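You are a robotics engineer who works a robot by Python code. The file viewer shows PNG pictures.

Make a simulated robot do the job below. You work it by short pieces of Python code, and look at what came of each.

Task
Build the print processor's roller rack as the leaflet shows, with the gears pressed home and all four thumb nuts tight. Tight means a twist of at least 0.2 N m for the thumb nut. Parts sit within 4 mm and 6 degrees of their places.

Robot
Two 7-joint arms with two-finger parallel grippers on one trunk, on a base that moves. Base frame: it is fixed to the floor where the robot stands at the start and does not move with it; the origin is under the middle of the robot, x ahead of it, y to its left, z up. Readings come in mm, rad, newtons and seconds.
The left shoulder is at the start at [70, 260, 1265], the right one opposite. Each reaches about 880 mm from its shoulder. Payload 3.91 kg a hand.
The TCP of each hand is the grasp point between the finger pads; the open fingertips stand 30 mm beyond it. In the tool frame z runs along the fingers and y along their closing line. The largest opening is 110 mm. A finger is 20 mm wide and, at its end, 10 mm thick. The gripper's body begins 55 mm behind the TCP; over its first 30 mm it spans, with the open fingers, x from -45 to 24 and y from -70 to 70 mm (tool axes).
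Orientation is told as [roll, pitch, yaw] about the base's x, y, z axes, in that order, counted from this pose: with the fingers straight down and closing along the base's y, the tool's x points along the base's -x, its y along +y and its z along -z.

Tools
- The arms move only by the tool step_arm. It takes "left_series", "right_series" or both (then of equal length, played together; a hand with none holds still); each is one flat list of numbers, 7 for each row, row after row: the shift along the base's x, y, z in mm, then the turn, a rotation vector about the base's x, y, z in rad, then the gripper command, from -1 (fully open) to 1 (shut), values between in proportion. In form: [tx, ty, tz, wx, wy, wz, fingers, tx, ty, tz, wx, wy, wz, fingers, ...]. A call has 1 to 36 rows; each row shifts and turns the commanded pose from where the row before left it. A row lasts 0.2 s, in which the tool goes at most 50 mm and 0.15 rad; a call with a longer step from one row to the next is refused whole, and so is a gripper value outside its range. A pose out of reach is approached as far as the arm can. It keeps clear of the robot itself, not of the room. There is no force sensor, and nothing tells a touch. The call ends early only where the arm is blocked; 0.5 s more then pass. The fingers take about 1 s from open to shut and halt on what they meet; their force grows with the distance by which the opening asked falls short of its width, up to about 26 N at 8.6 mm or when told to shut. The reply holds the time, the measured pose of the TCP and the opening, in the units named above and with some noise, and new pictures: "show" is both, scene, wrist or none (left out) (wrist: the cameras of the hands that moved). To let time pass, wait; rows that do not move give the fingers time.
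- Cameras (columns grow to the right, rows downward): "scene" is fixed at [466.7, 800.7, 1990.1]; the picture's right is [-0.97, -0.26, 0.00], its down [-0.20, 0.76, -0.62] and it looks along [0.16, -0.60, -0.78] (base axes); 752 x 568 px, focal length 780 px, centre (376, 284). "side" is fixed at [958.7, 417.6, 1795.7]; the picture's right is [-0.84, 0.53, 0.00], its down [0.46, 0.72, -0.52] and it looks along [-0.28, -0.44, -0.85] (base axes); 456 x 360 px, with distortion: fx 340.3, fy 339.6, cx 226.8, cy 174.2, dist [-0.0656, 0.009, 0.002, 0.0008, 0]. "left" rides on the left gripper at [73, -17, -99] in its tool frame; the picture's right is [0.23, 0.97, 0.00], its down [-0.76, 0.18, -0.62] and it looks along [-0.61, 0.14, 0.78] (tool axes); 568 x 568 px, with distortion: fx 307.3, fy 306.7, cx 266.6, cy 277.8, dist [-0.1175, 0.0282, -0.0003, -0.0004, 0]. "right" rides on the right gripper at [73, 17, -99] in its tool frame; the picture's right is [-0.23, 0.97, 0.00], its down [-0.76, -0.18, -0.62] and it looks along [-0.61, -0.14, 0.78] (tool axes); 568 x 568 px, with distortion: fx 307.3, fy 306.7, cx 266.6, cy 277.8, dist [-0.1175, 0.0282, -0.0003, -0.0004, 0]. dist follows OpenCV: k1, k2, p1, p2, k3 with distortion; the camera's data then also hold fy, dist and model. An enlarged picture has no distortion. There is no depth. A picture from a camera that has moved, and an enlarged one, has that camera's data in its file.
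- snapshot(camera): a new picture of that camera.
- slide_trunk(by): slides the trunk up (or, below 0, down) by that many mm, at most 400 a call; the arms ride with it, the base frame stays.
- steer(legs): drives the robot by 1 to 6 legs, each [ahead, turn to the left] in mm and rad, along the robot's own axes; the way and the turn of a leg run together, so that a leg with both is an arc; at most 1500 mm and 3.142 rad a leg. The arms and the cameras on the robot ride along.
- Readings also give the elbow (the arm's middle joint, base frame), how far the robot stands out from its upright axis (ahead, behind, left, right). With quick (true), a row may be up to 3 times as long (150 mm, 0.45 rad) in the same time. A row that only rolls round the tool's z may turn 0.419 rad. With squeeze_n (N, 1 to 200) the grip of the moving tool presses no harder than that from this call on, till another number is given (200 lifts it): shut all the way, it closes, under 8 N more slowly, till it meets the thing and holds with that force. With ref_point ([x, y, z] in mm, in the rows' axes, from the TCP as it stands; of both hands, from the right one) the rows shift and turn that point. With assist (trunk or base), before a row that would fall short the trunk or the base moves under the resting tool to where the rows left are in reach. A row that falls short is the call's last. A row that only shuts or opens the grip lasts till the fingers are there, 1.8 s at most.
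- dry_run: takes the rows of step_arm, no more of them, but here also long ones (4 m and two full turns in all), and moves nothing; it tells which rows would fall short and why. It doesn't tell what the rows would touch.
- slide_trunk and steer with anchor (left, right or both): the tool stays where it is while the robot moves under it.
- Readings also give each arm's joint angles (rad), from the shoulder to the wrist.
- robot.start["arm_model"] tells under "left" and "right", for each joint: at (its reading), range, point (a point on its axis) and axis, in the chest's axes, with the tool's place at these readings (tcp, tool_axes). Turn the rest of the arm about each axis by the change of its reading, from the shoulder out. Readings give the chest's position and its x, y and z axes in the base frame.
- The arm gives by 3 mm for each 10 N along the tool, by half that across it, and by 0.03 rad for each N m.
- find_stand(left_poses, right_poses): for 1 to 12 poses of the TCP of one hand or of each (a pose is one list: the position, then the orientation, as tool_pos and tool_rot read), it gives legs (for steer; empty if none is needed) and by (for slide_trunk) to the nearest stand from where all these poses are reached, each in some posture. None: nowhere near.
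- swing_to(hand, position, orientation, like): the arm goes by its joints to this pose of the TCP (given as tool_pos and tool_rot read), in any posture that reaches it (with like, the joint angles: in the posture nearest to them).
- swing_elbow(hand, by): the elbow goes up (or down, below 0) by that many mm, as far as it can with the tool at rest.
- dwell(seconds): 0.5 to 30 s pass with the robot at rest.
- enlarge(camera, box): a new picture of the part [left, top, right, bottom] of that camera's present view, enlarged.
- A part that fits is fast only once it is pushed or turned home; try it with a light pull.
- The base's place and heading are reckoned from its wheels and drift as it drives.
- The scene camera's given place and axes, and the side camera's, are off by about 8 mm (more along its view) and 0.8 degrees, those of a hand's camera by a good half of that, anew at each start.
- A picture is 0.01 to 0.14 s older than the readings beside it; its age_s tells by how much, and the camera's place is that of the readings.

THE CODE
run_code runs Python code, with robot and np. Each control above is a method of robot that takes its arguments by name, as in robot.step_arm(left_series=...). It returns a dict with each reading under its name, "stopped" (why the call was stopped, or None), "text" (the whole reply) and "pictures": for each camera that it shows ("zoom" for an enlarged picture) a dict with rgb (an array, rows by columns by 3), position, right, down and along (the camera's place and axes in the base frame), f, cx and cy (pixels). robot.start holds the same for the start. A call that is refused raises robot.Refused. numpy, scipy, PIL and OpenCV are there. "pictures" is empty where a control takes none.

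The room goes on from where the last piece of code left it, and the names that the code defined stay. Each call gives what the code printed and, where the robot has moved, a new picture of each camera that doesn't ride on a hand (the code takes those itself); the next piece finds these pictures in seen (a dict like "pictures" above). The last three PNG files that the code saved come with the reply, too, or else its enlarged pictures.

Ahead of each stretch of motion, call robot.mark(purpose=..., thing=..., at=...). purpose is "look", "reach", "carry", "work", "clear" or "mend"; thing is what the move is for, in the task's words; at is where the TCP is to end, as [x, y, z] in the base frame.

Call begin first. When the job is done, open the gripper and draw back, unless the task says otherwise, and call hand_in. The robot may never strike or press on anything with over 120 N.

Request:
begin()

```text
The code runs in /workdir/runs/start0.
clock: 0.0
left_tool_pos: [600.8, 235.4, 1131.9]
left_tool_rot: [-0.001, 0.002, -0.001]
left_opening: 109.9
left_joint angles: [1.997, 0.384, -1.943, 1.354, -1.459, 0.428, 2.491]
left_elbow: [404.1, 377.4, 1404.5]
right_tool_pos: [358.6, -143.8, 1204.7]
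right_tool_rot: [0.001, -0.002, 0.0]
right_opening: 110.0
right_joint angles: [2.334, 0.428, -1.714, 2.323, -1.194, 0.62, -2.747]
right_elbow: [332.2, -388.8, 1506.7]
trunk travel left (down, up): [-775.0, 165.0]
robot x, y, heading: [-1.2, -1.7, -0.002]
stands out: [654.0, 284.0, 456.0, 458.0]
chest position: [0.0, -0.7, 1264.3]
chest axes: [[1.0, 0.0, -0.0002], [0.0, 1.0, 0.0], [0.0002, 0.0, 1.0]]
at 0 s; pictures: scene, side
```

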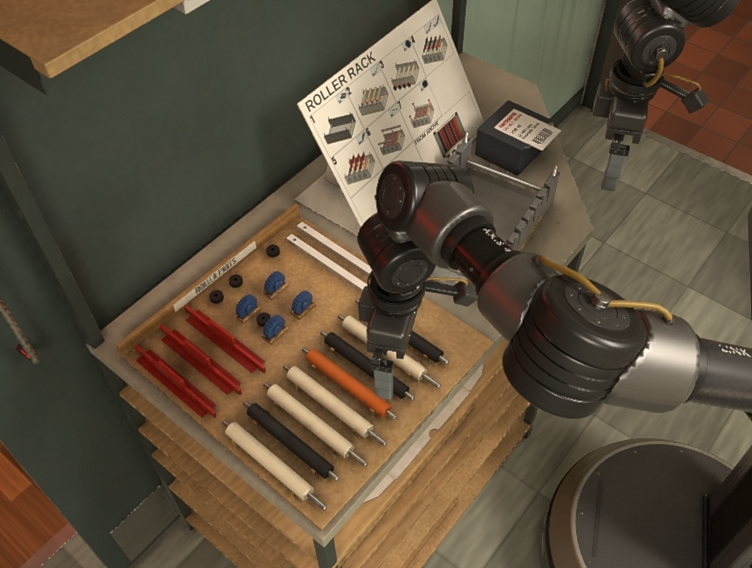

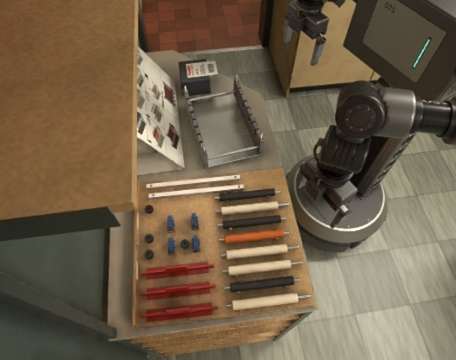

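```python
from PIL import Image
import cv2, time
print(robot.start.keys())
print(robot.start['arm_model'])
def save(p,name,scale=1):
    im=Image.fromarray(p['rgb'])
    if scale!=1: im=im.resize((int(im.width*scale),int(im.height*scale)),Image.LANCZOS)
    im.save(name)
r=robot.enlarge(camera='scene',box=[290,0,500,200])
z=r['pictures']['zoom']; print({k:v for k,v in z.items() if k!='rgb'}, z['rgb'].shape)
save(z,'a.png')
r=robot.snapshot(camera='left'); save(r['pictures']['left'],'b.png'); print({k:v for k,v in r['pictures']['left'].items() if k!='rgb'})
r=robot.snapshot(camera='right'); save(r['pictures']['right'],'c.png')
```

```text
dict_keys(['stopped', 'text', 'clock', 'left_tool_pos', 'left_tool_rot', 'left_opening', 'left_joint angles', 'left_elbow', 'right_tool_pos', 'right_tool_rot', 'right_opening', 'right_joint angles', 'right_elbow', 'trunk travel left (down, up)', 'robot x, y, heading', 'stands out', 'chest position', 'chest axes', 'pictures', 'arm_model'])
{'left': {'at': [1.99631, 0.38467, -1.94308, 1.35455, -1.45997, 0.42673, 2.49058], 'range': [[-1.15192, 2.96706], [-0.40143, 2.56563], [-2.56563, 2.56563], [0.03491, 2.51327], [-1.46608, 1.46608], [-2.00713, 2.00713], [-3.00197, 3.00197]], 'point': [[69.8, 187.8, 0.1], [69.8, 260.1, 0.1], [165.6, 302.7, 43.5], [403.7, 375.3, 139.1], [574.4, 215.4, 128.6], [600.0, 234.8, 58.1], [600.0, 234.8, 3.1]], 'axis': [[0.0, -1.0, 0.0], [-0.413, 0.0, 0.9108], [-0.8442, -0.3752, -0.3828], [0.2604, 0.3372, -0.9047], [-0.7241, -0.5517, -0.414], [-0.606, 0.7955, -0.0002], [-0.0002, 0.0001, 1.0]], 'slides': [False, False, False, False, False, False, False], 'tcp': [600.0, 234.8, -131.9], 'tool_axes': [[-1.0, 0.0, -0.0002], [0.0, 1.0, -0.0001], [0.0002, -0.0001, -1.0]]}, 'right': {'at': [2.33385, 0.42813, -1.71461, 2.32268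, -1.19468, 0.61977, -2.74715], 'range': [[-1.15192, 2.96706], [-0.40143, 2.56563], [-2.56563, 2.56563], [0.03491, 2.51327], [-1.46608, 1.46608], [-2.00713, 2.00713], [-3.00197, 3.00197]], 'point': [[69.8, -187.8, 0.1], [69.8, -260.2, 0.1], [144.4, -307.3, 71.5], [330.8, -389.4, 243.6], [317.0, -161.3, 192.6], [358.7, -143.9, 129.6], [358.8, -143.8, 74.6]], 'axis': [[0.0, -1.0, 0.0], [0.6913, 0.0, -0.7226], [0.6574, -0.4152, 0.6288], [-0.6411, 0.1304, 0.7563], [0.7506, 0.3117, 0.5826], [-0.3841, 0.9233, 0.001], [0.0016, 0.0017, -1.0]], 'slides': [False, False, False, False, False, False, False], 'tcp': [359.0, -143.6, -60.4], 'tool_axes': [[-1.0, 0.0003, -0.0016], [0.0003, 1.0, 0.0017], [0.0016, 0.0017, -1.0]]}}
{'position': array([ 466.7,  800.7, 1990.1]), 'right': array([-0.9666, -0.2561,  0.    ]), 'down': array([-0.2003,  0.7559, -0.6233]), 'along': array([ 0.1596, -0.6025, -0.782 ]), 'f': 2216.0, 'cx': 322.0, 'cy': 806.6, 'age_s': 0.025} (568, 752, 3)
{'position': array([ 527.1,  218.7, 1230.8]), 'right': array([-0.2268,  0.9739, -0.001 ]), 'down': array([0.7614, 0.1779, 0.6234]), 'along': array([ 0.6074,  0.1407, -0.7819]), 'f': 307.3, 'cx': 266.6, 'cy': 277.8, 'fy': 306.7, 'dist': array([-0.1175,  0.0282, -0.0003, -0.0004,  0.    ]), 'model': 'radial', 'age_s': 0.033}
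at 0 s; pictures: a.png, b.png, c.png
```

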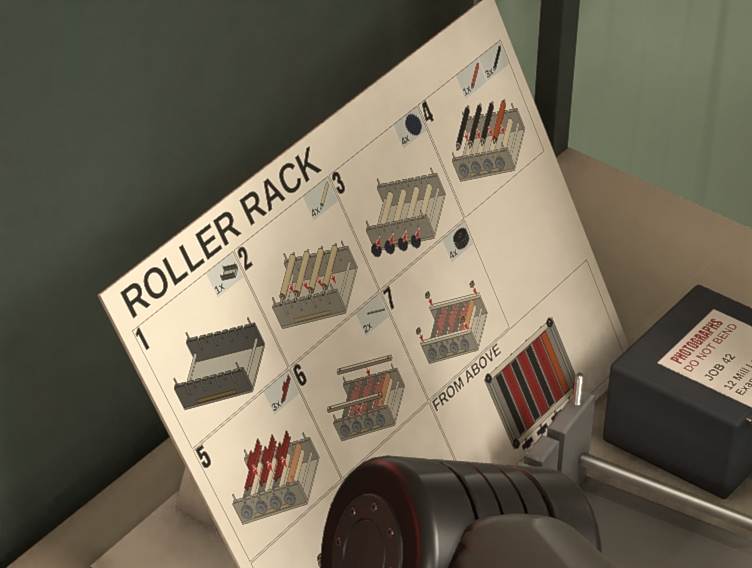

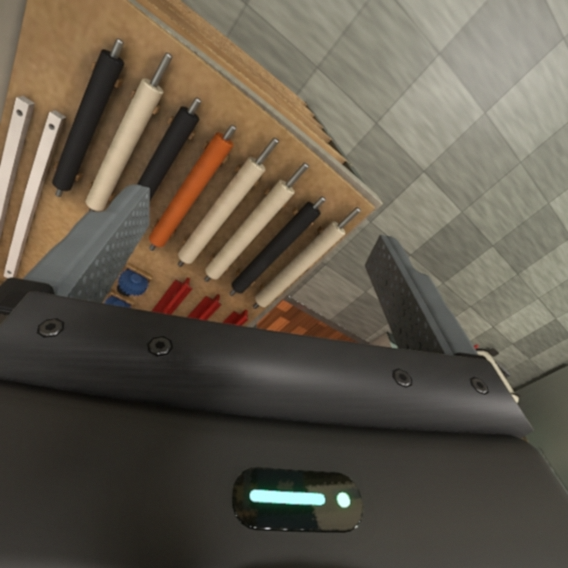

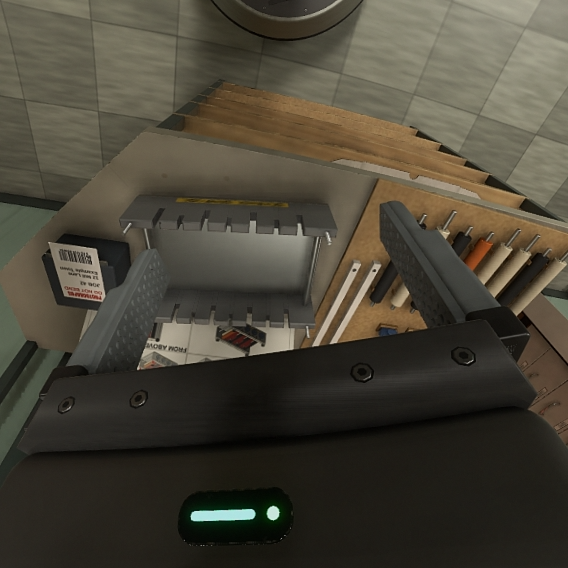

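```python
def zoom(cam,box,name=None):
    r=robot.enlarge(camera=cam,box=list(box)); z=r['pictures']['zoom']
    if name: save(z,name)
    return z
z1=zoom('scene',[310,75,400,145],'a.png')
z2=zoom('scene',[375,15,465,95],'b.png')
z3=zoom('scene',[335,115,425,190],'c.png')
```

```text
at 0 s; pictures: a.png, b.png, c.png
```

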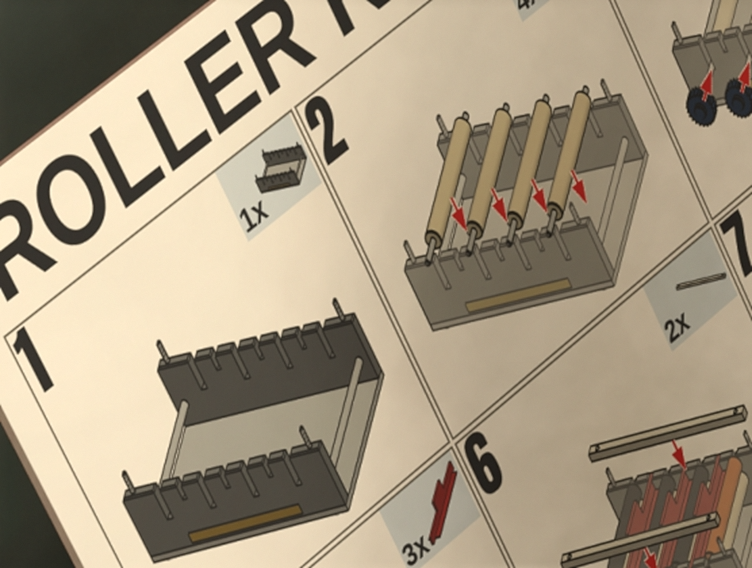

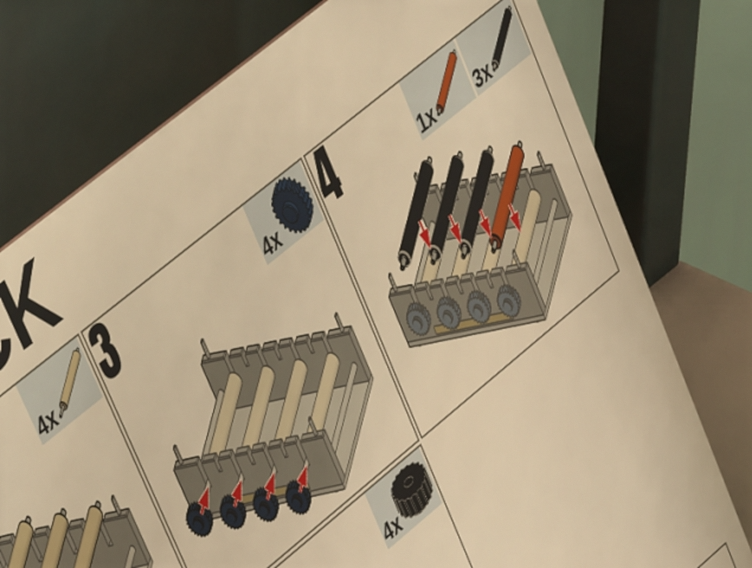

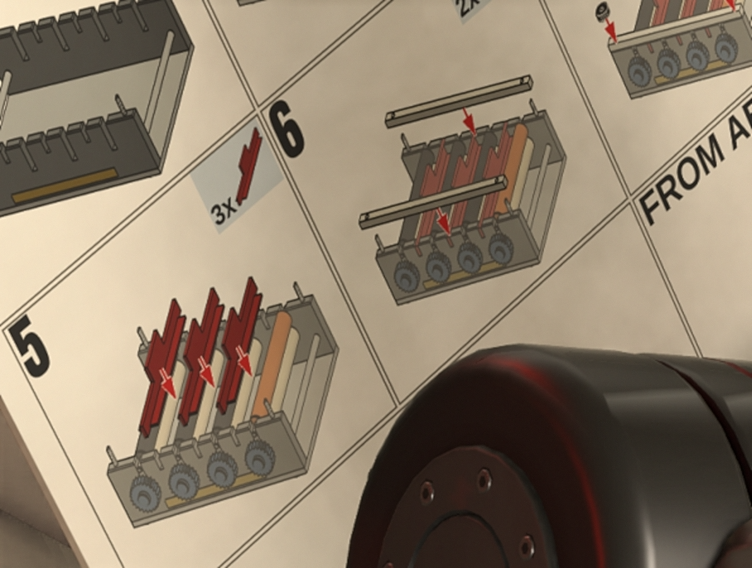

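```python
z1=zoom('scene',[400,75,490,170],'a.png')
z2=zoom('side',[130,40,280,180],'b.png')
z3=zoom('side',[125,165,315,325],'c.png')
```

```text
at 0 s; pictures: a.png, b.png, c.png
```

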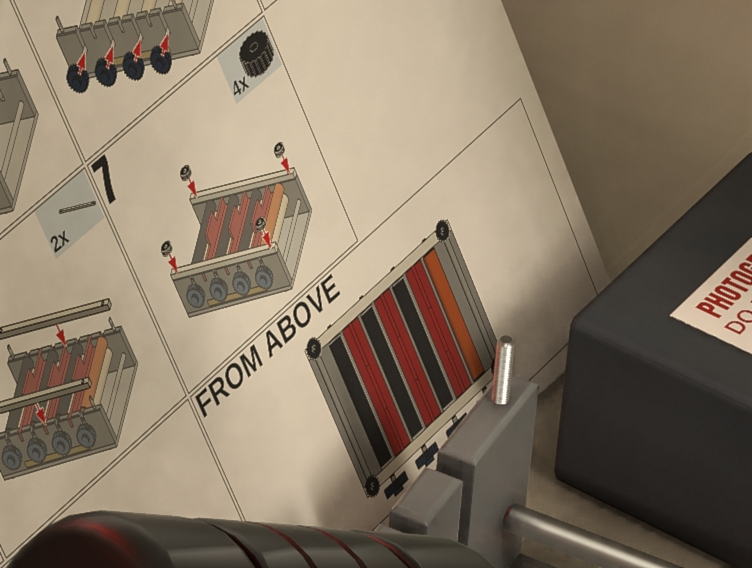

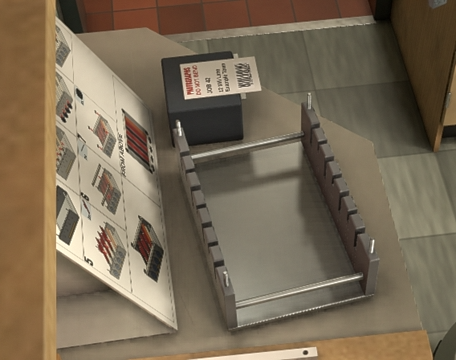

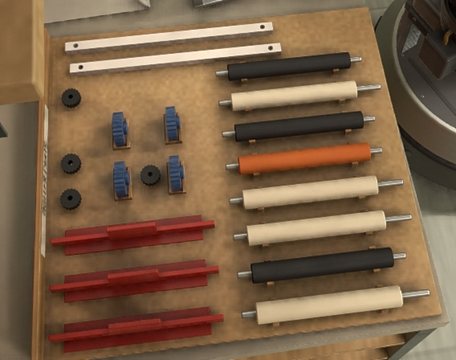

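```python
z1=zoom('side',[140,90,200,160],'a.png')
z2=zoom('right',[110,180,350,360],'b.png')
z3=zoom('right',[200,310,280,370],'c.png')
```

```text
at 0 s; pictures: a.png, b.png, c.png
```

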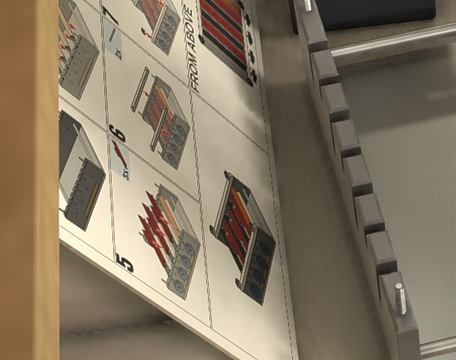

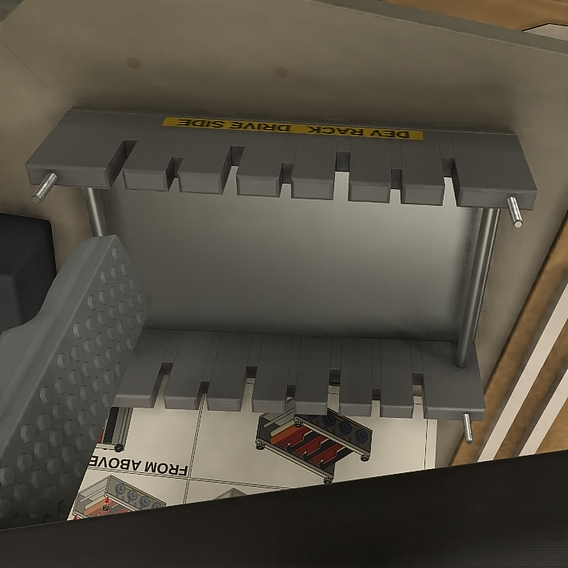

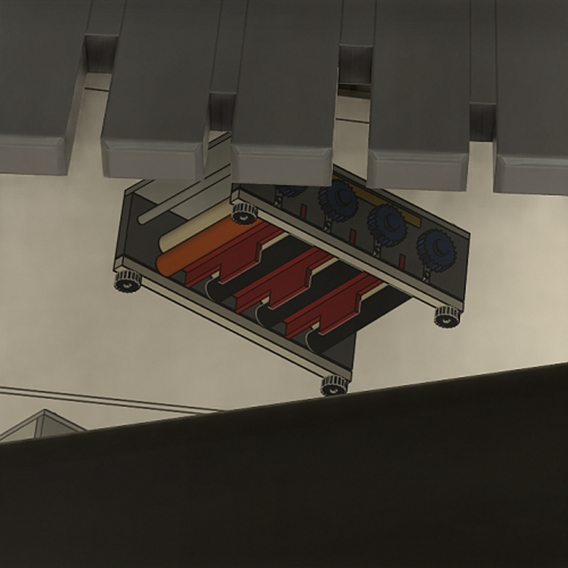

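```python
z1=zoom('scene',[200,240,325,350],'a.png')
z2=zoom('scene',[125,300,275,425],'b.png')
z3=zoom('scene',[290,400,415,520],'c.png')
```

```text
at 0 s; pictures: a.png, b.png, c.png
```

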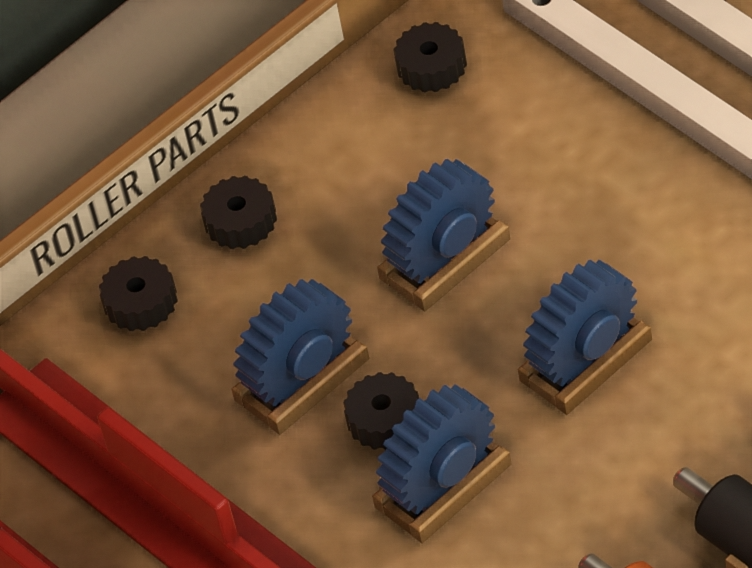

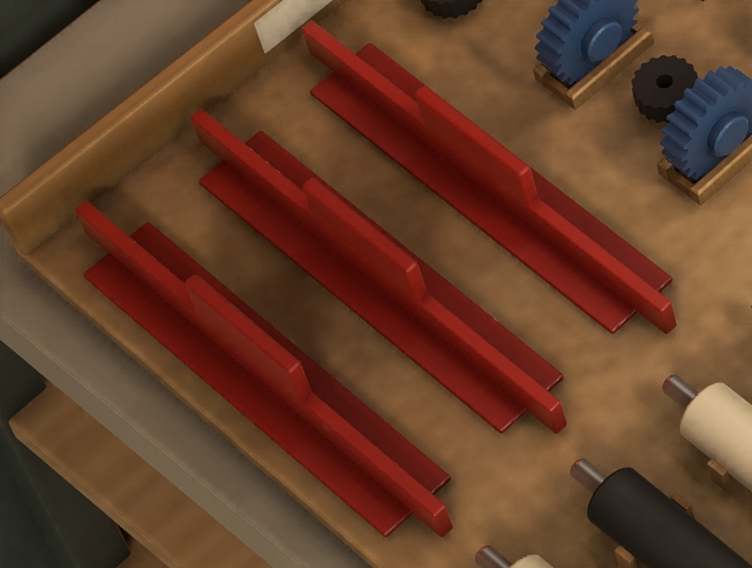

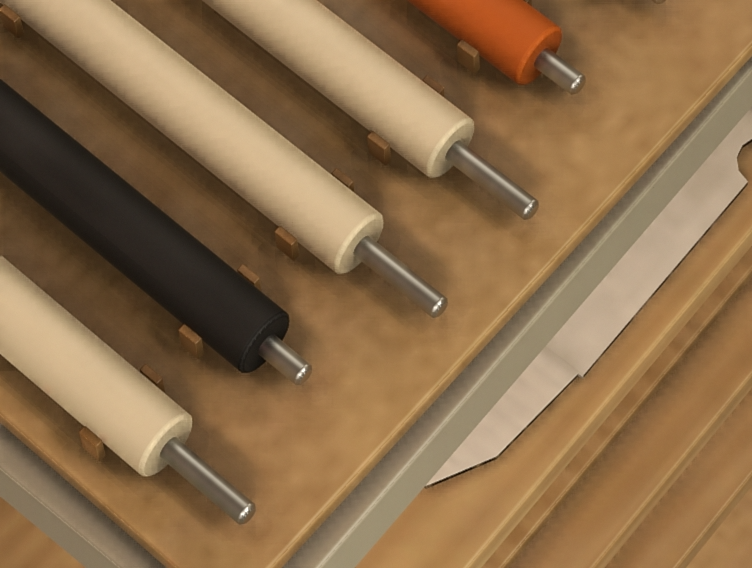

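```python
z1=zoom('left',[0,30,200,230],'a.png')
z2=zoom('left',[200,110,370,280],'b.png')
z3=zoom('left',[90,240,200,330],'c.png')
```

```text
at 0 s; pictures: a.png, b.png, c.png
```

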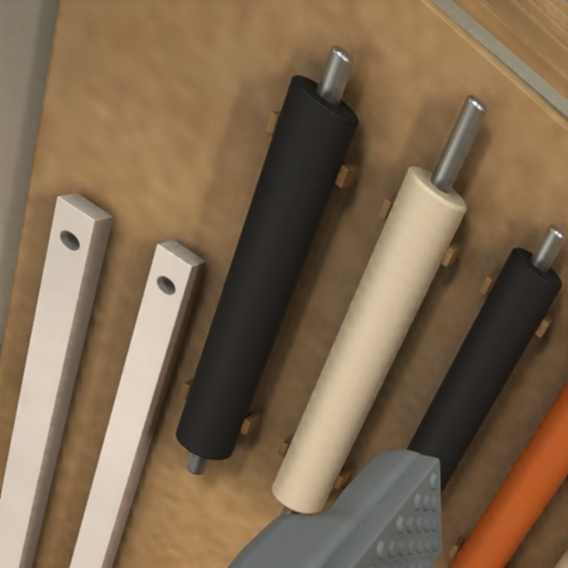

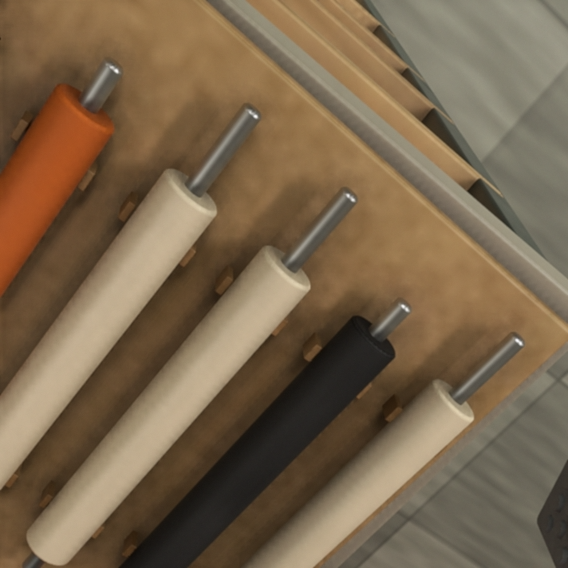

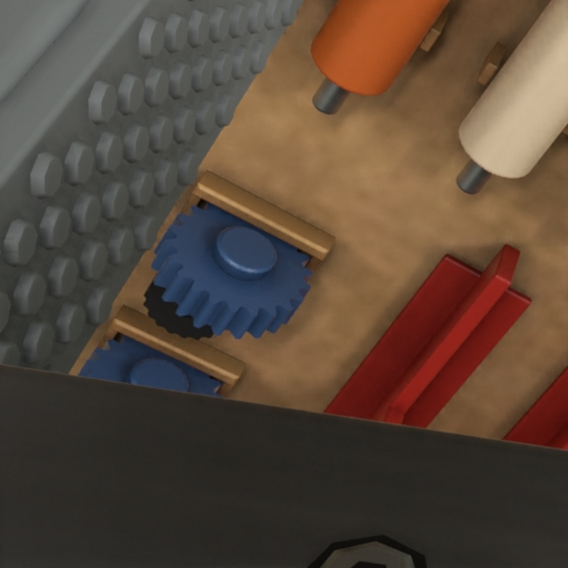

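```python
from scipy.spatial.transform import Rotation as Rot
from scipy.optimize import least_squares
from PIL import ImageDraw
np.set_printoptions(precision=2,suppress=True,linewidth=160)
V={}
def view(name,cam,box,fn=None):
    r=robot.enlarge(camera=cam,box=[float(b) for b in box]); z=dict(r['pictures']['zoom']); z['cam']=cam
    z['rd']={k:r[k] for k in r if k not in('pictures','text')}
    V[name]=z
    if fn: save(z,fn)
    return z
view('sc_rack','scene',[440,125,590,255],'a.png')
view('si_rack','side',[170,70,280,170],'b.png')
view('r_rack','right',[110,170,350,370],'c.png')
print(V['r_rack']['rd'])
```

```text
{'stopped': None, '2.28 times; it has an f, cx and cy of its own': ''}
at 0 s; pictures: a.png, b.png, c.png
```

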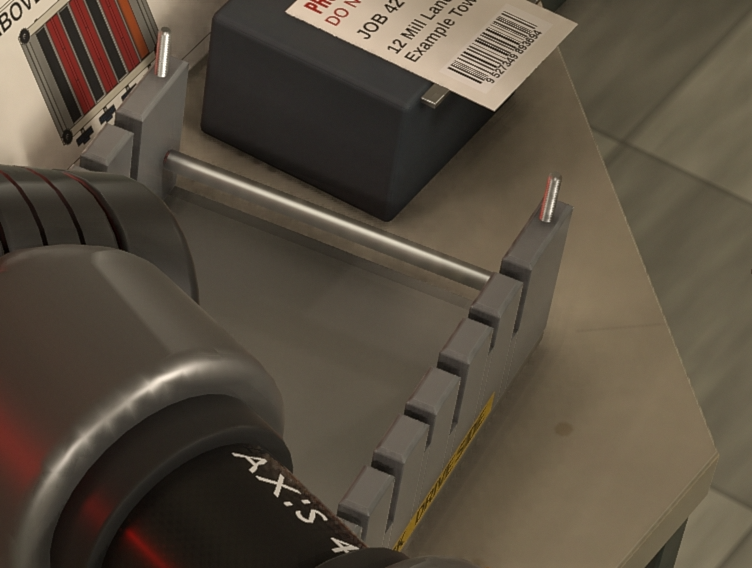

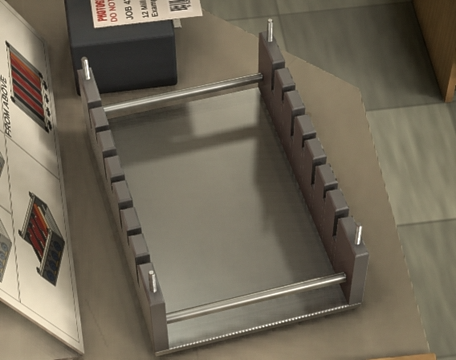

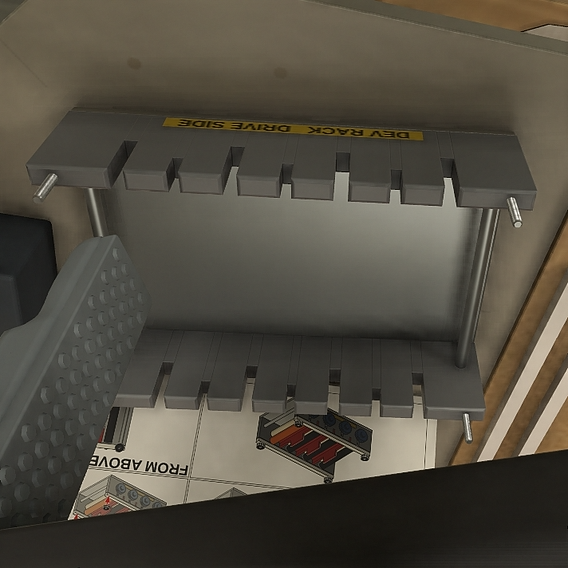

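```python
np.set_printoptions(precision=4)
for i in range(4):
    r=robot.snapshot(camera='right'); p=r['pictures']['right']; print(p['position'],p['along'],p['right'],[k for k in r])
print(r['text'])
for i in range(3):
    z=zoom('right',[110,170,350,370]); print(z['position'],z['along'],z['right'],z['f'],z['cx'],z['cy'])
np.set_printoptions(precision=2)
def ray(z,u,v):
    d=np.array(z['along'])+np.array(z['right'])*(u-z['cx'])/z['f']+np.array(z['down'])*(v-z['cy'])/z.get('fy',z['f'])
    return np.array(z['position'],float),d/np.linalg.norm(d)
def tri(obs):
    A=np.zeros((3,3));b=np.zeros(3);rs=[]
    for n,u,v in obs:
        o,d=ray(V[n],u,v);M=np.eye(3)-np.outer(d,d);A+=M;b+=M@o;rs.append((o,M))
    p=np.linalg.solve(A,b)
    return p,np.array([np.linalg.norm(M@(p-o)) for o,M in rs])
print('near right',tri([('sc_rack',556,177),('si_rack',270,20),('r_rack',37,199)]))
print('far right',tri([('sc_rack',165,30),('si_rack',84,59)]))
print('near left',tri([('si_rack',360,227),('r_rack',518,224)]))
print('far left',tri([('si_rack',152,272),('r_rack',469,441)]))
```

```text
[ 284.9 -126.5 1301.8] [ 0.6094 -0.1406 -0.7803] [0.2266 0.974  0.0015] ['stopped', 'text', 'taken', 'pictures']
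[ 284.9 -126.5 1301.8] [ 0.6094 -0.1406 -0.7803] [0.2266 0.974  0.0015] ['stopped', 'text', 'taken', 'pictures']
[ 284.9 -126.5 1301.8] [ 0.6094 -0.1406 -0.7803] [0.2266 0.974  0.0015] ['stopped', 'text', 'taken', 'pictures']
[ 284.9 -126.5 1301.8] [ 0.6094 -0.1406 -0.7803] [0.2266 0.974  0.0015] ['stopped', 'text', 'taken', 'pictures']
taken
[ 284.9 -126.5 1301.8] [ 0.6094 -0.1406 -0.7803] [0.2266 0.974  0.0015] 700.7 373.2 302.8
[ 284.9 -126.5 1301.8] [ 0.6094 -0.1406 -0.7803] [0.2266 0.974  0.0015] 700.7 373.2 302.8
[ 284.9 -126.5 1301.8] [ 0.6094 -0.1406 -0.7803] [0.2266 0.974  0.0015] 700.7 373.2 302.8
near right (array([ 428.07, -349.01,  965.94]), array([11.68,  8.47,  5.52]))
far right (array([ 604.51, -423.4 ,  943.7 ]), array([7.4, 7.4]))
near left (array([511.19, -90.51, 960.41]), array([4.41, 4.41]))
far left (array([ 689.89, -144.93,  962.24]), array([4.12, 4.12]))
at 0 s; pictures: 027_zoom.png, 028_zoom.png, 029_zoom.png
```

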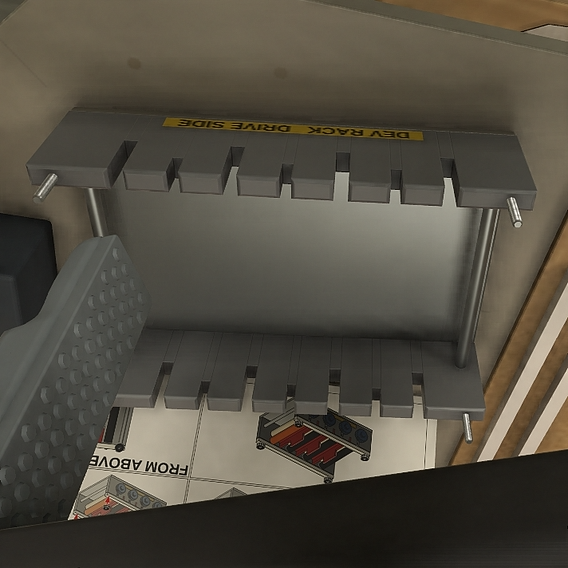

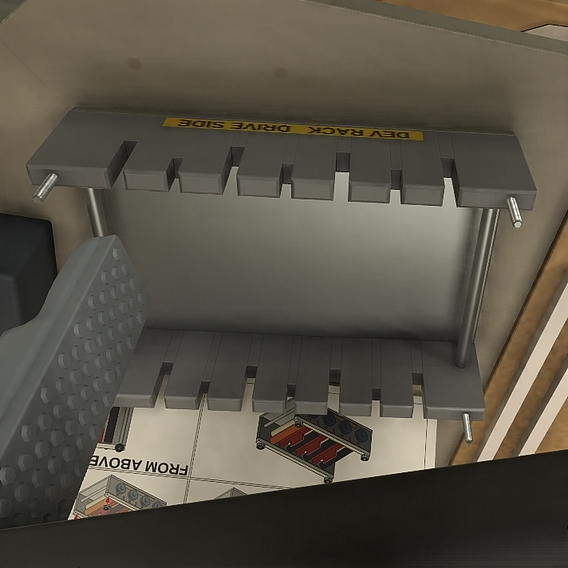

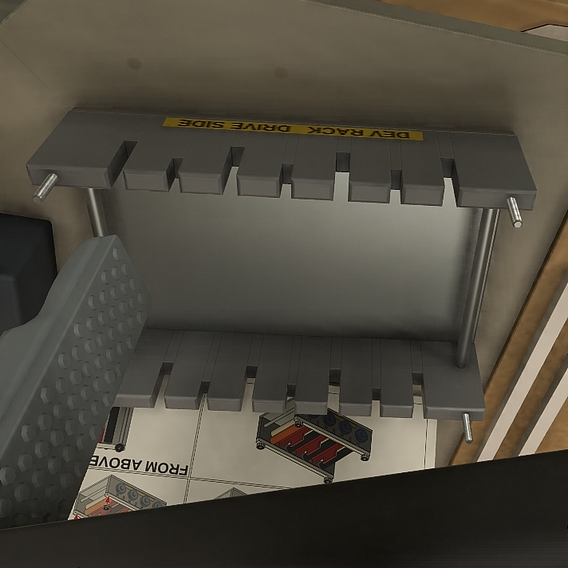

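```python
view('sc_t1','scene',[200,210,365,335],'a.png')
view('sc_t2','scene',[290,290,455,415],'b.png')
view('sc_t3','scene',[215,370,410,517],'c.png')
```

```text
at 0 s; pictures: a.png, b.png, c.png
```

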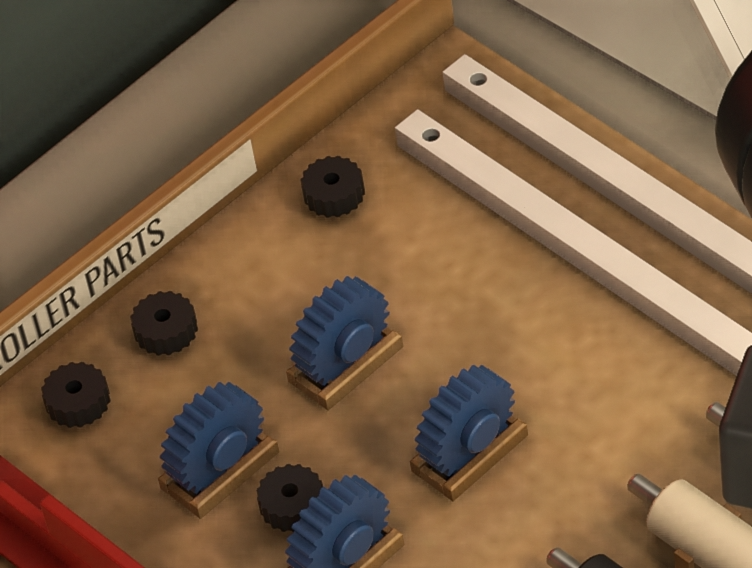

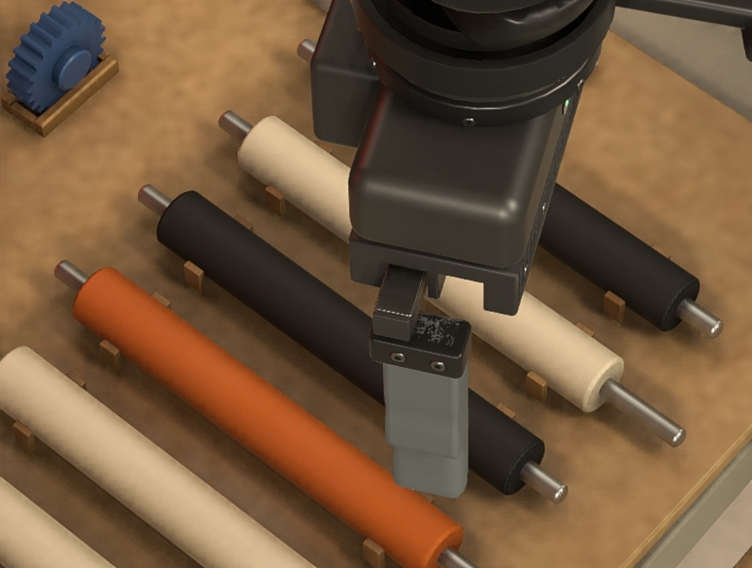

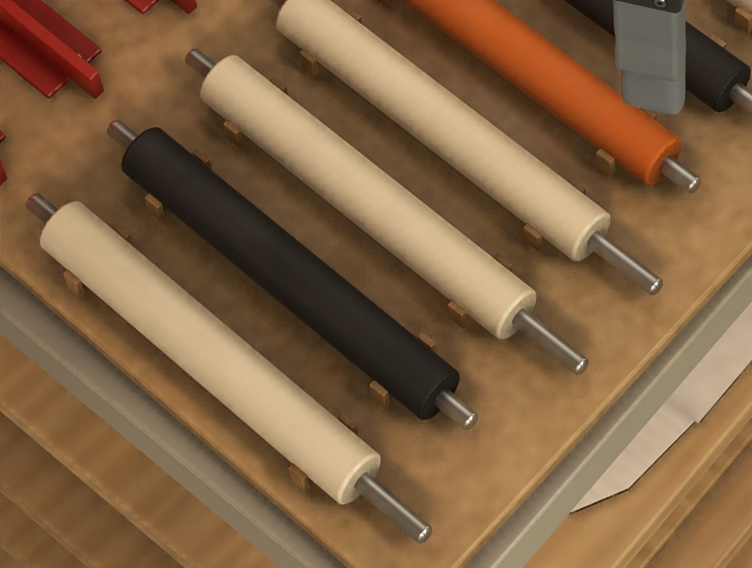

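```python
def save2(z,fn,s=2): save(z,fn,s)
z=view('si_t1','side',[135,168,245,255]); save(z,'a.png',2)
z=view('si_t2','side',[208,175,308,254]); save(z,'b.png',2)
z=view('si_t3','side',[212,235,322,322]); save(z,'c.png',2)
```

```text
at 0 s; pictures: a.png, b.png, c.png
```

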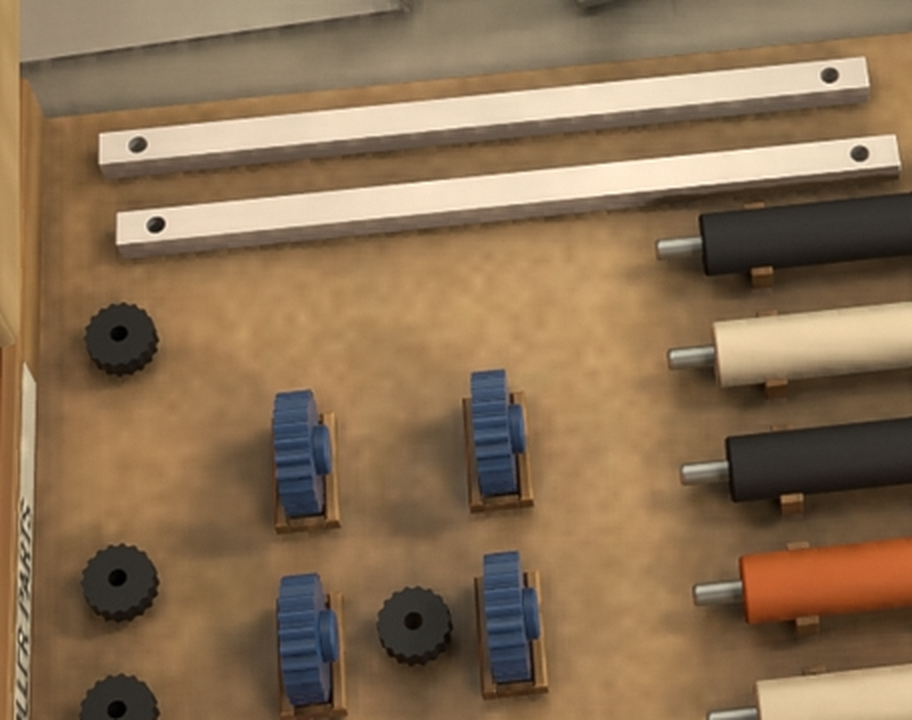

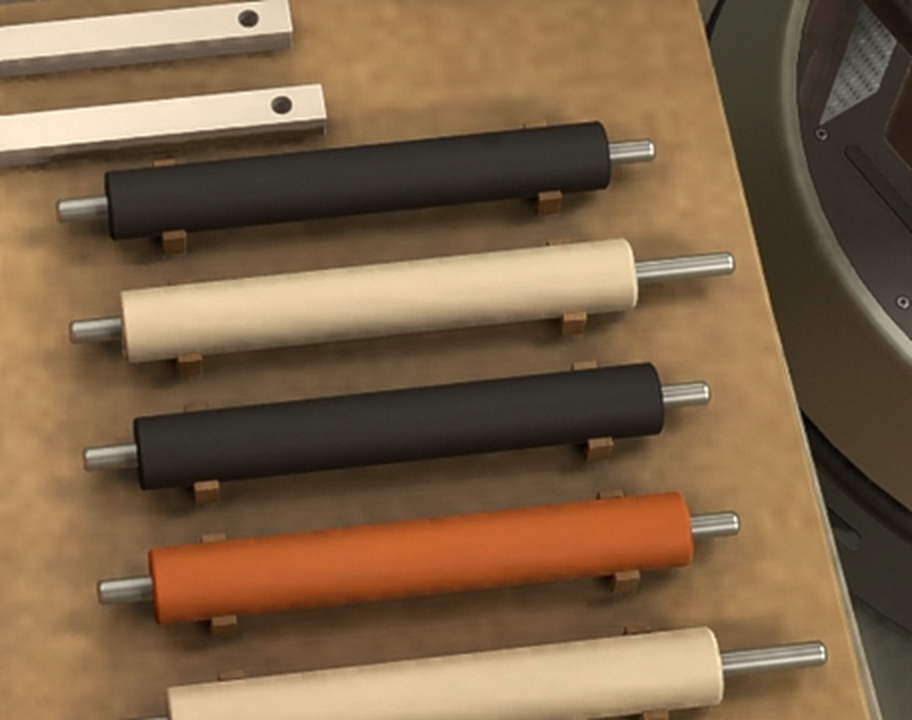

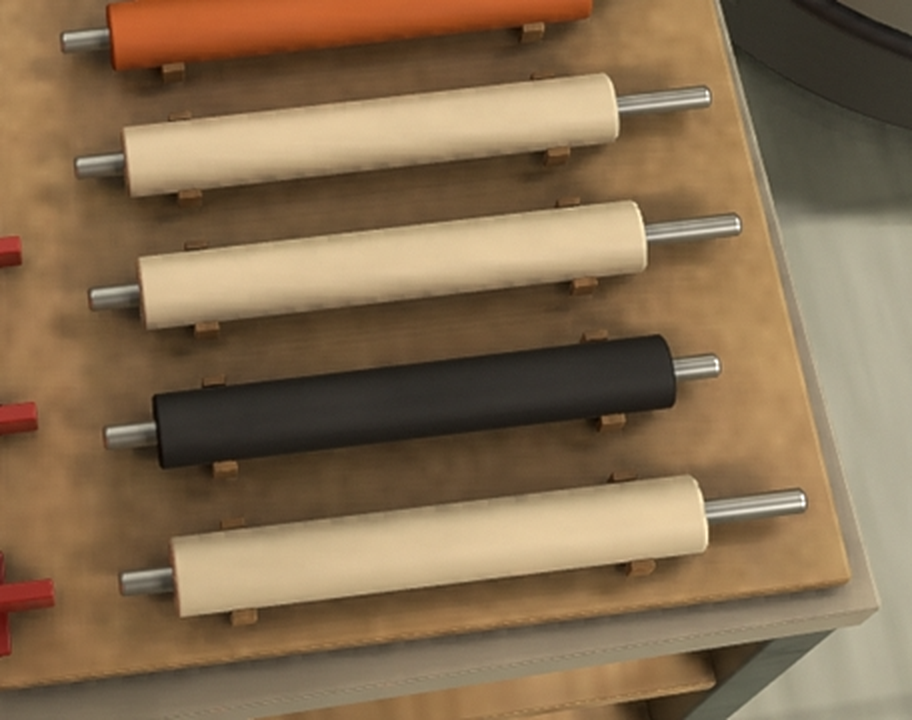

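```python
view('l_t1','left',[0,30,200,230],'a.png')
view('l_t2','left',[170,110,380,320],'b.png')
view('r_t1','right',[330,170,568,370],'c.png')
```

```text
at 0 s; pictures: a.png, b.png, c.png
```

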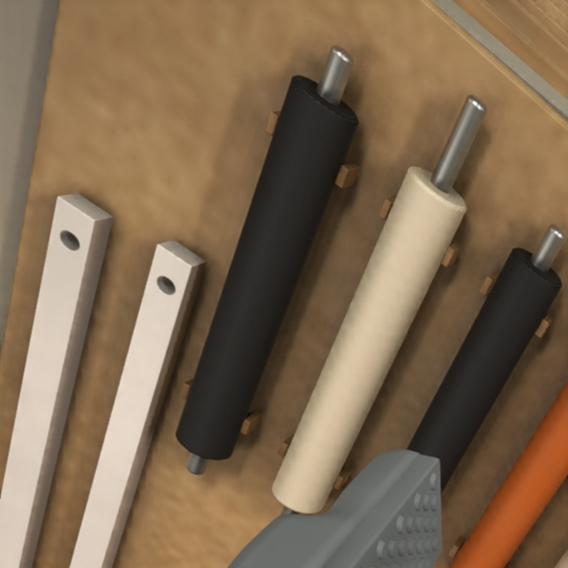

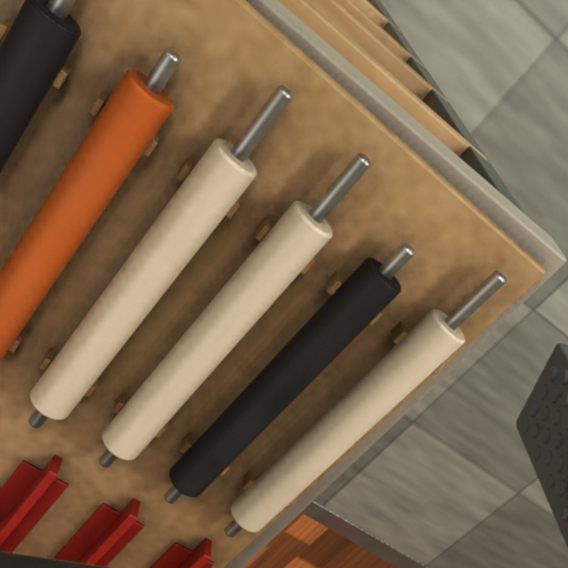

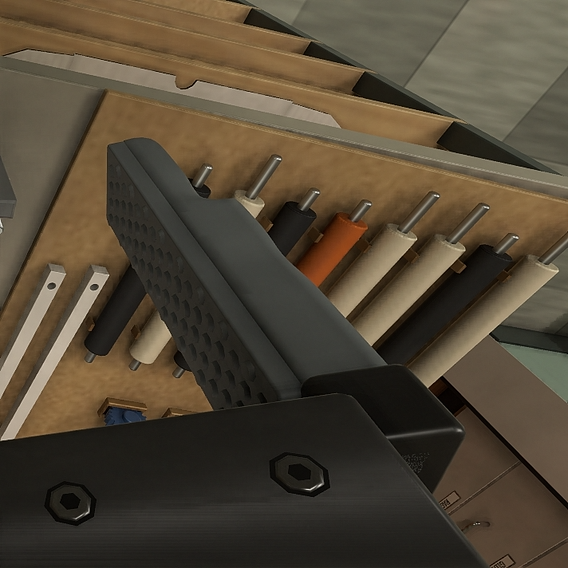

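```python
view('l_f1','left',[40,170,170,300],'a.png')
view('l_f2','left',[345,220,475,350],'b.png')
view('l_f3','left',[0,100,568,500],'c.png')
```

```text
at 0 s; pictures: a.png, b.png, c.png
```

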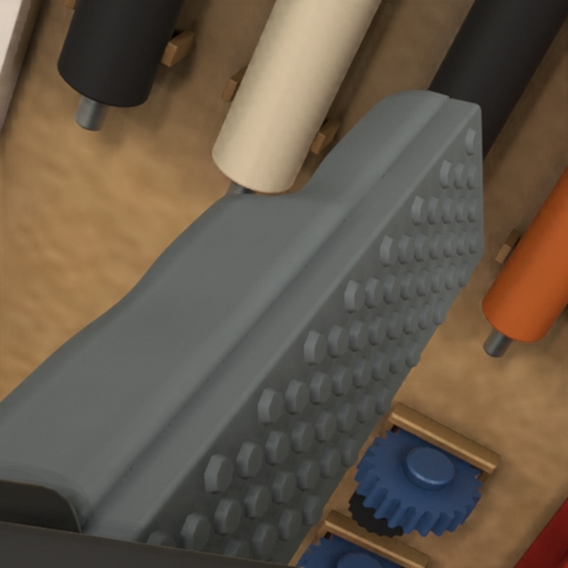

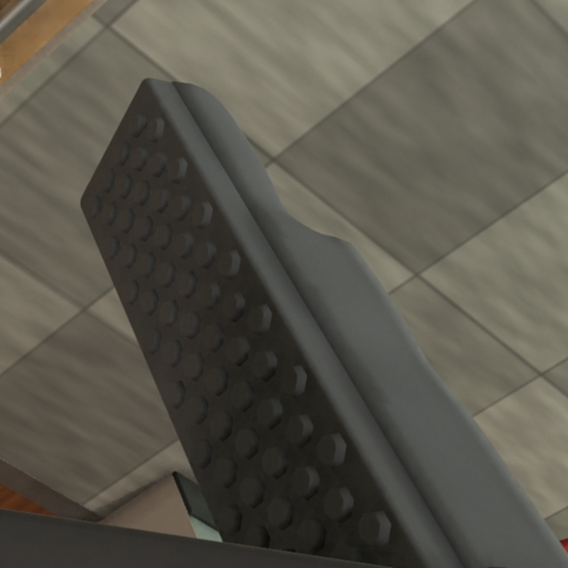

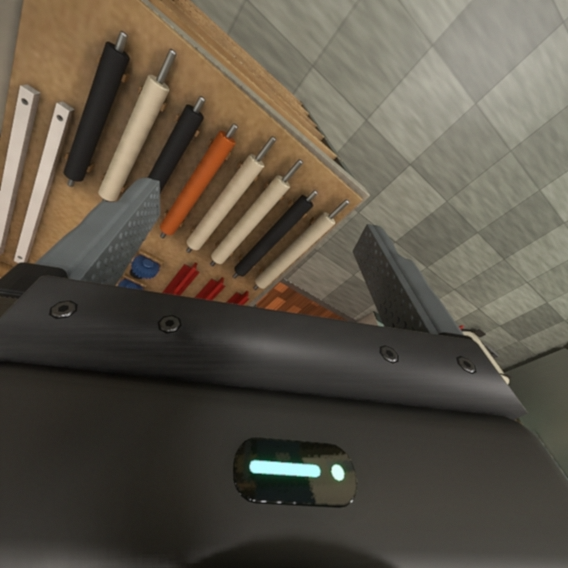

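```python
view('r_f1','right',[60,235,190,365],'a.png')
view('r_f2','right',[360,190,490,320],'b.png')
view('r_f3','right',[0,100,568,500],'c.png')
```

```text
at 0 s; pictures: a.png, b.png, c.png
```

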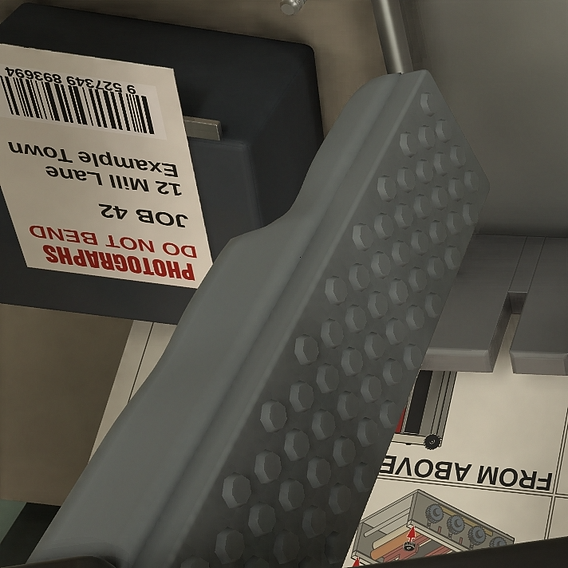

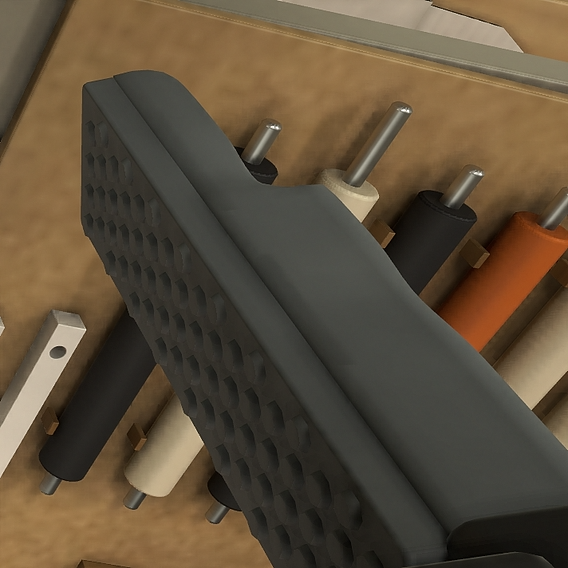

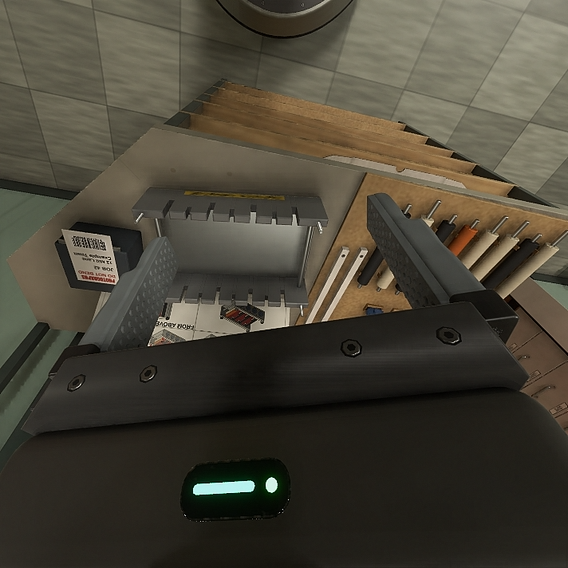

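```python
OBS=[]   # (feature, view, u, v, sigma_px)
def add(vn,d,s=1,sig=1.5):
    for k,(u,v) in d.items():
        OBS.append((k,vn,(u+0.5)/s-0.5,(v+0.5)/s-0.5,sig/s))
add('sc_t2',dict(R1n=(716,327),R2n=(679,437),R3n=(560,493),R2f=(225,118),R3f=(144,191),R4f=(61,267),R1f=(302,46)))
add('sc_t3',dict(R4n=(694,184),R5n=(656,286),R6n=(582,366),R7n=(471,420),R8n=(424,533),R6f=(191,55),R7f=(114,127),R8f=(33,200)))
add('sc_t1',dict(B1f=(478,79),B2f=(431,135),N1=(332,179),N2=(162,315),N3=(73,387),N4=(290,490)),sig=1)
add('si_t1',dict(B1f=(138,145),B2f=(156,224),B1n=(829,75),B2n=(860,153),N1=(119,333),N2=(117,577),N3=(117,708),N4=(413,621)),2,1.5)
add('si_t2',dict(R1f=(58,210),R1n=(655,150),R2f=(70,332),R2n=(733,263),R3f=(85,459),R3n=(709,392),R4f=(99,591),R4n=(739,523)),2,2)
add('si_t3',dict(R5f=(76,168),R5n=(710,96),R6f=(89,298),R6n=(741,223),R7f=(105,436),R7n=(720,365),R8f=(121,583),R8n=(806,500)),2,2)
add('l_t1',dict(B1n=(69,240),B2n=(166,285),R1n=(342,54),R2n=(476,103),R3n=(556,232),R1f=(196,467)))
add('l_t2',dict(R4n=(172,58),R5n=(284,93),R6n=(363,160),R7n=(407,250),R8n=(500,277),R5f=(35,422),R6f=(105,461),R7f=(171,496),R8f=(231,531)))
add('r_t1',dict(B1n=(52,285),B2n=(94,287),R1n=(207,167),R2n=(276,159),R3n=(315,192),R4n=(367,204),R5n=(434,195),R6n=(484,207),R7n=(513,238),R1f=(89,359),R2f=(134,368),R3f=(177,374)),sig=1)
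add('sc_rack',dict(Snr=(556,177),Sfr=(165,30)))
add('si_rack',dict(Snr=(270,20),Sfr=(84,59),Snl=(360,227),Sfl=(152,272)),sig=1)
add('r_rack',dict(Snr=(37,199),Snl=(518,224),Sfl=(469,441)),sig=1)
# tool-fixed features
TOBS=[('l_f1','tip',1,-55,482,103),('l_f1','tip',-1,-55,485,251),('l_f2','tip',1,55,145,77),('l_f2','tip',-1,55,79,203),
      ('r_f1','tip',1,-55,429,69),('r_f1','tip',-1,-55,490,189),('r_f2','tip',1,55,82,83),('r_f2','tip',-1,55,81,229),
      ('l_f3','s',1,-1,63,309),('l_f3','s',0,-1,169,324),('l_f3','s',0,1,390,354),('l_f3','s',1,1,467,364),
      ('r_f3','s',1,-1,76,383),('r_f3','s',0,-1,148,373),('r_f3','s',0,1,351,347),('r_f3','s',1,1,449,335)]
R0=np.diag([-1.,1,-1])
def toolR(rpy): return Rot.from_euler('xyz',rpy).as_matrix()@R0
def camR(z): 
    M=np.array([z['right'],z['down'],z['along']],float).T
    u,_,vt=np.linalg.svd(M); return u@vt
for h in('left','right'):
    z=V[h[0]+'_f1']; Rt=toolR(robot.start[h+'_tool_rot']); pt=np.array(robot.start[h+'_tool_pos'])
    np.set_printoptions(precision=4)
    print(h,Rt.T@(z['position']-pt)); print((Rt.T@camR(z)).T)
r=robot.dwell(seconds=0.5); print(r['text'])
for h in('left','right'):
    z=robot.snapshot(camera=h)['pictures'][h]; Rt=toolR(r[h+'_tool_rot']); pt=np.array(r[h+'_tool_pos'])
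    print(h,z['position'],Rt.T@(z['position']-pt)); print((Rt.T@camR(z)).T)
np.set_printoptions(precision=2)
```

```text
left [ 73.8809 -16.8724 -98.7356]
[[ 0.2278  0.9737  0.0004]
 [-0.7599  0.1781 -0.6251]
 [-0.6088  0.142   0.7805]]
right [ 73.5057  17.3972 -97.2299]
[[-0.2266  0.974  -0.0001]
 [-0.761  -0.1771 -0.6241]
 [-0.6078 -0.1414  0.7814]]
clock: 0.5
left_tool_pos: [600.8, 235.4, 1131.9]
left_tool_rot: [-0.001, 0.002, -0.001]
left_opening: 109.9
left_joint angles: [1.997, 0.384, -1.943, 1.354, -1.459, 0.428, 2.491]
left_elbow: [404.1, 377.4, 1404.5]
right_tool_pos: [358.7, -143.8, 1204.7]
right_tool_rot: [0.001, -0.002, 0.0]
right_opening: 110.0
right_joint angles: [2.334, 0.428, -1.714, 2.323, -1.196, 0.62, -2.747]
right_elbow: [332.2, -388.8, 1506.7]
trunk travel left (down, up): [-775.0, 165.0]
robot x, y, heading: [-1.2, -1.7, -0.002]
stands out: [654.0, 284.0, 456.0, 458.0]
chest position: [0.0, -0.7, 1264.3]
chest axes: [[1.0, 0.0, -0.0002], [0.0, 1.0, 0.0], [0.0002, 0.0, 1.0]]
left [ 527.1  218.7 1230.8] [ 73.8809 -16.8724 -98.7356]
[[ 0.228   0.9737  0.0006]
 [-0.7599  0.1783 -0.6251]
 [-0.6087  0.142   0.7806]]
right [ 284.9 -126.5 1301.8] [ 73.6057  17.3972 -97.2301]
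[[-0.2266  0.974   0.    ]
 [-0.7609 -0.177  -0.6243]
 [-0.608  -0.1415  0.7812]]
at 1 s; pictures: scene, side
```

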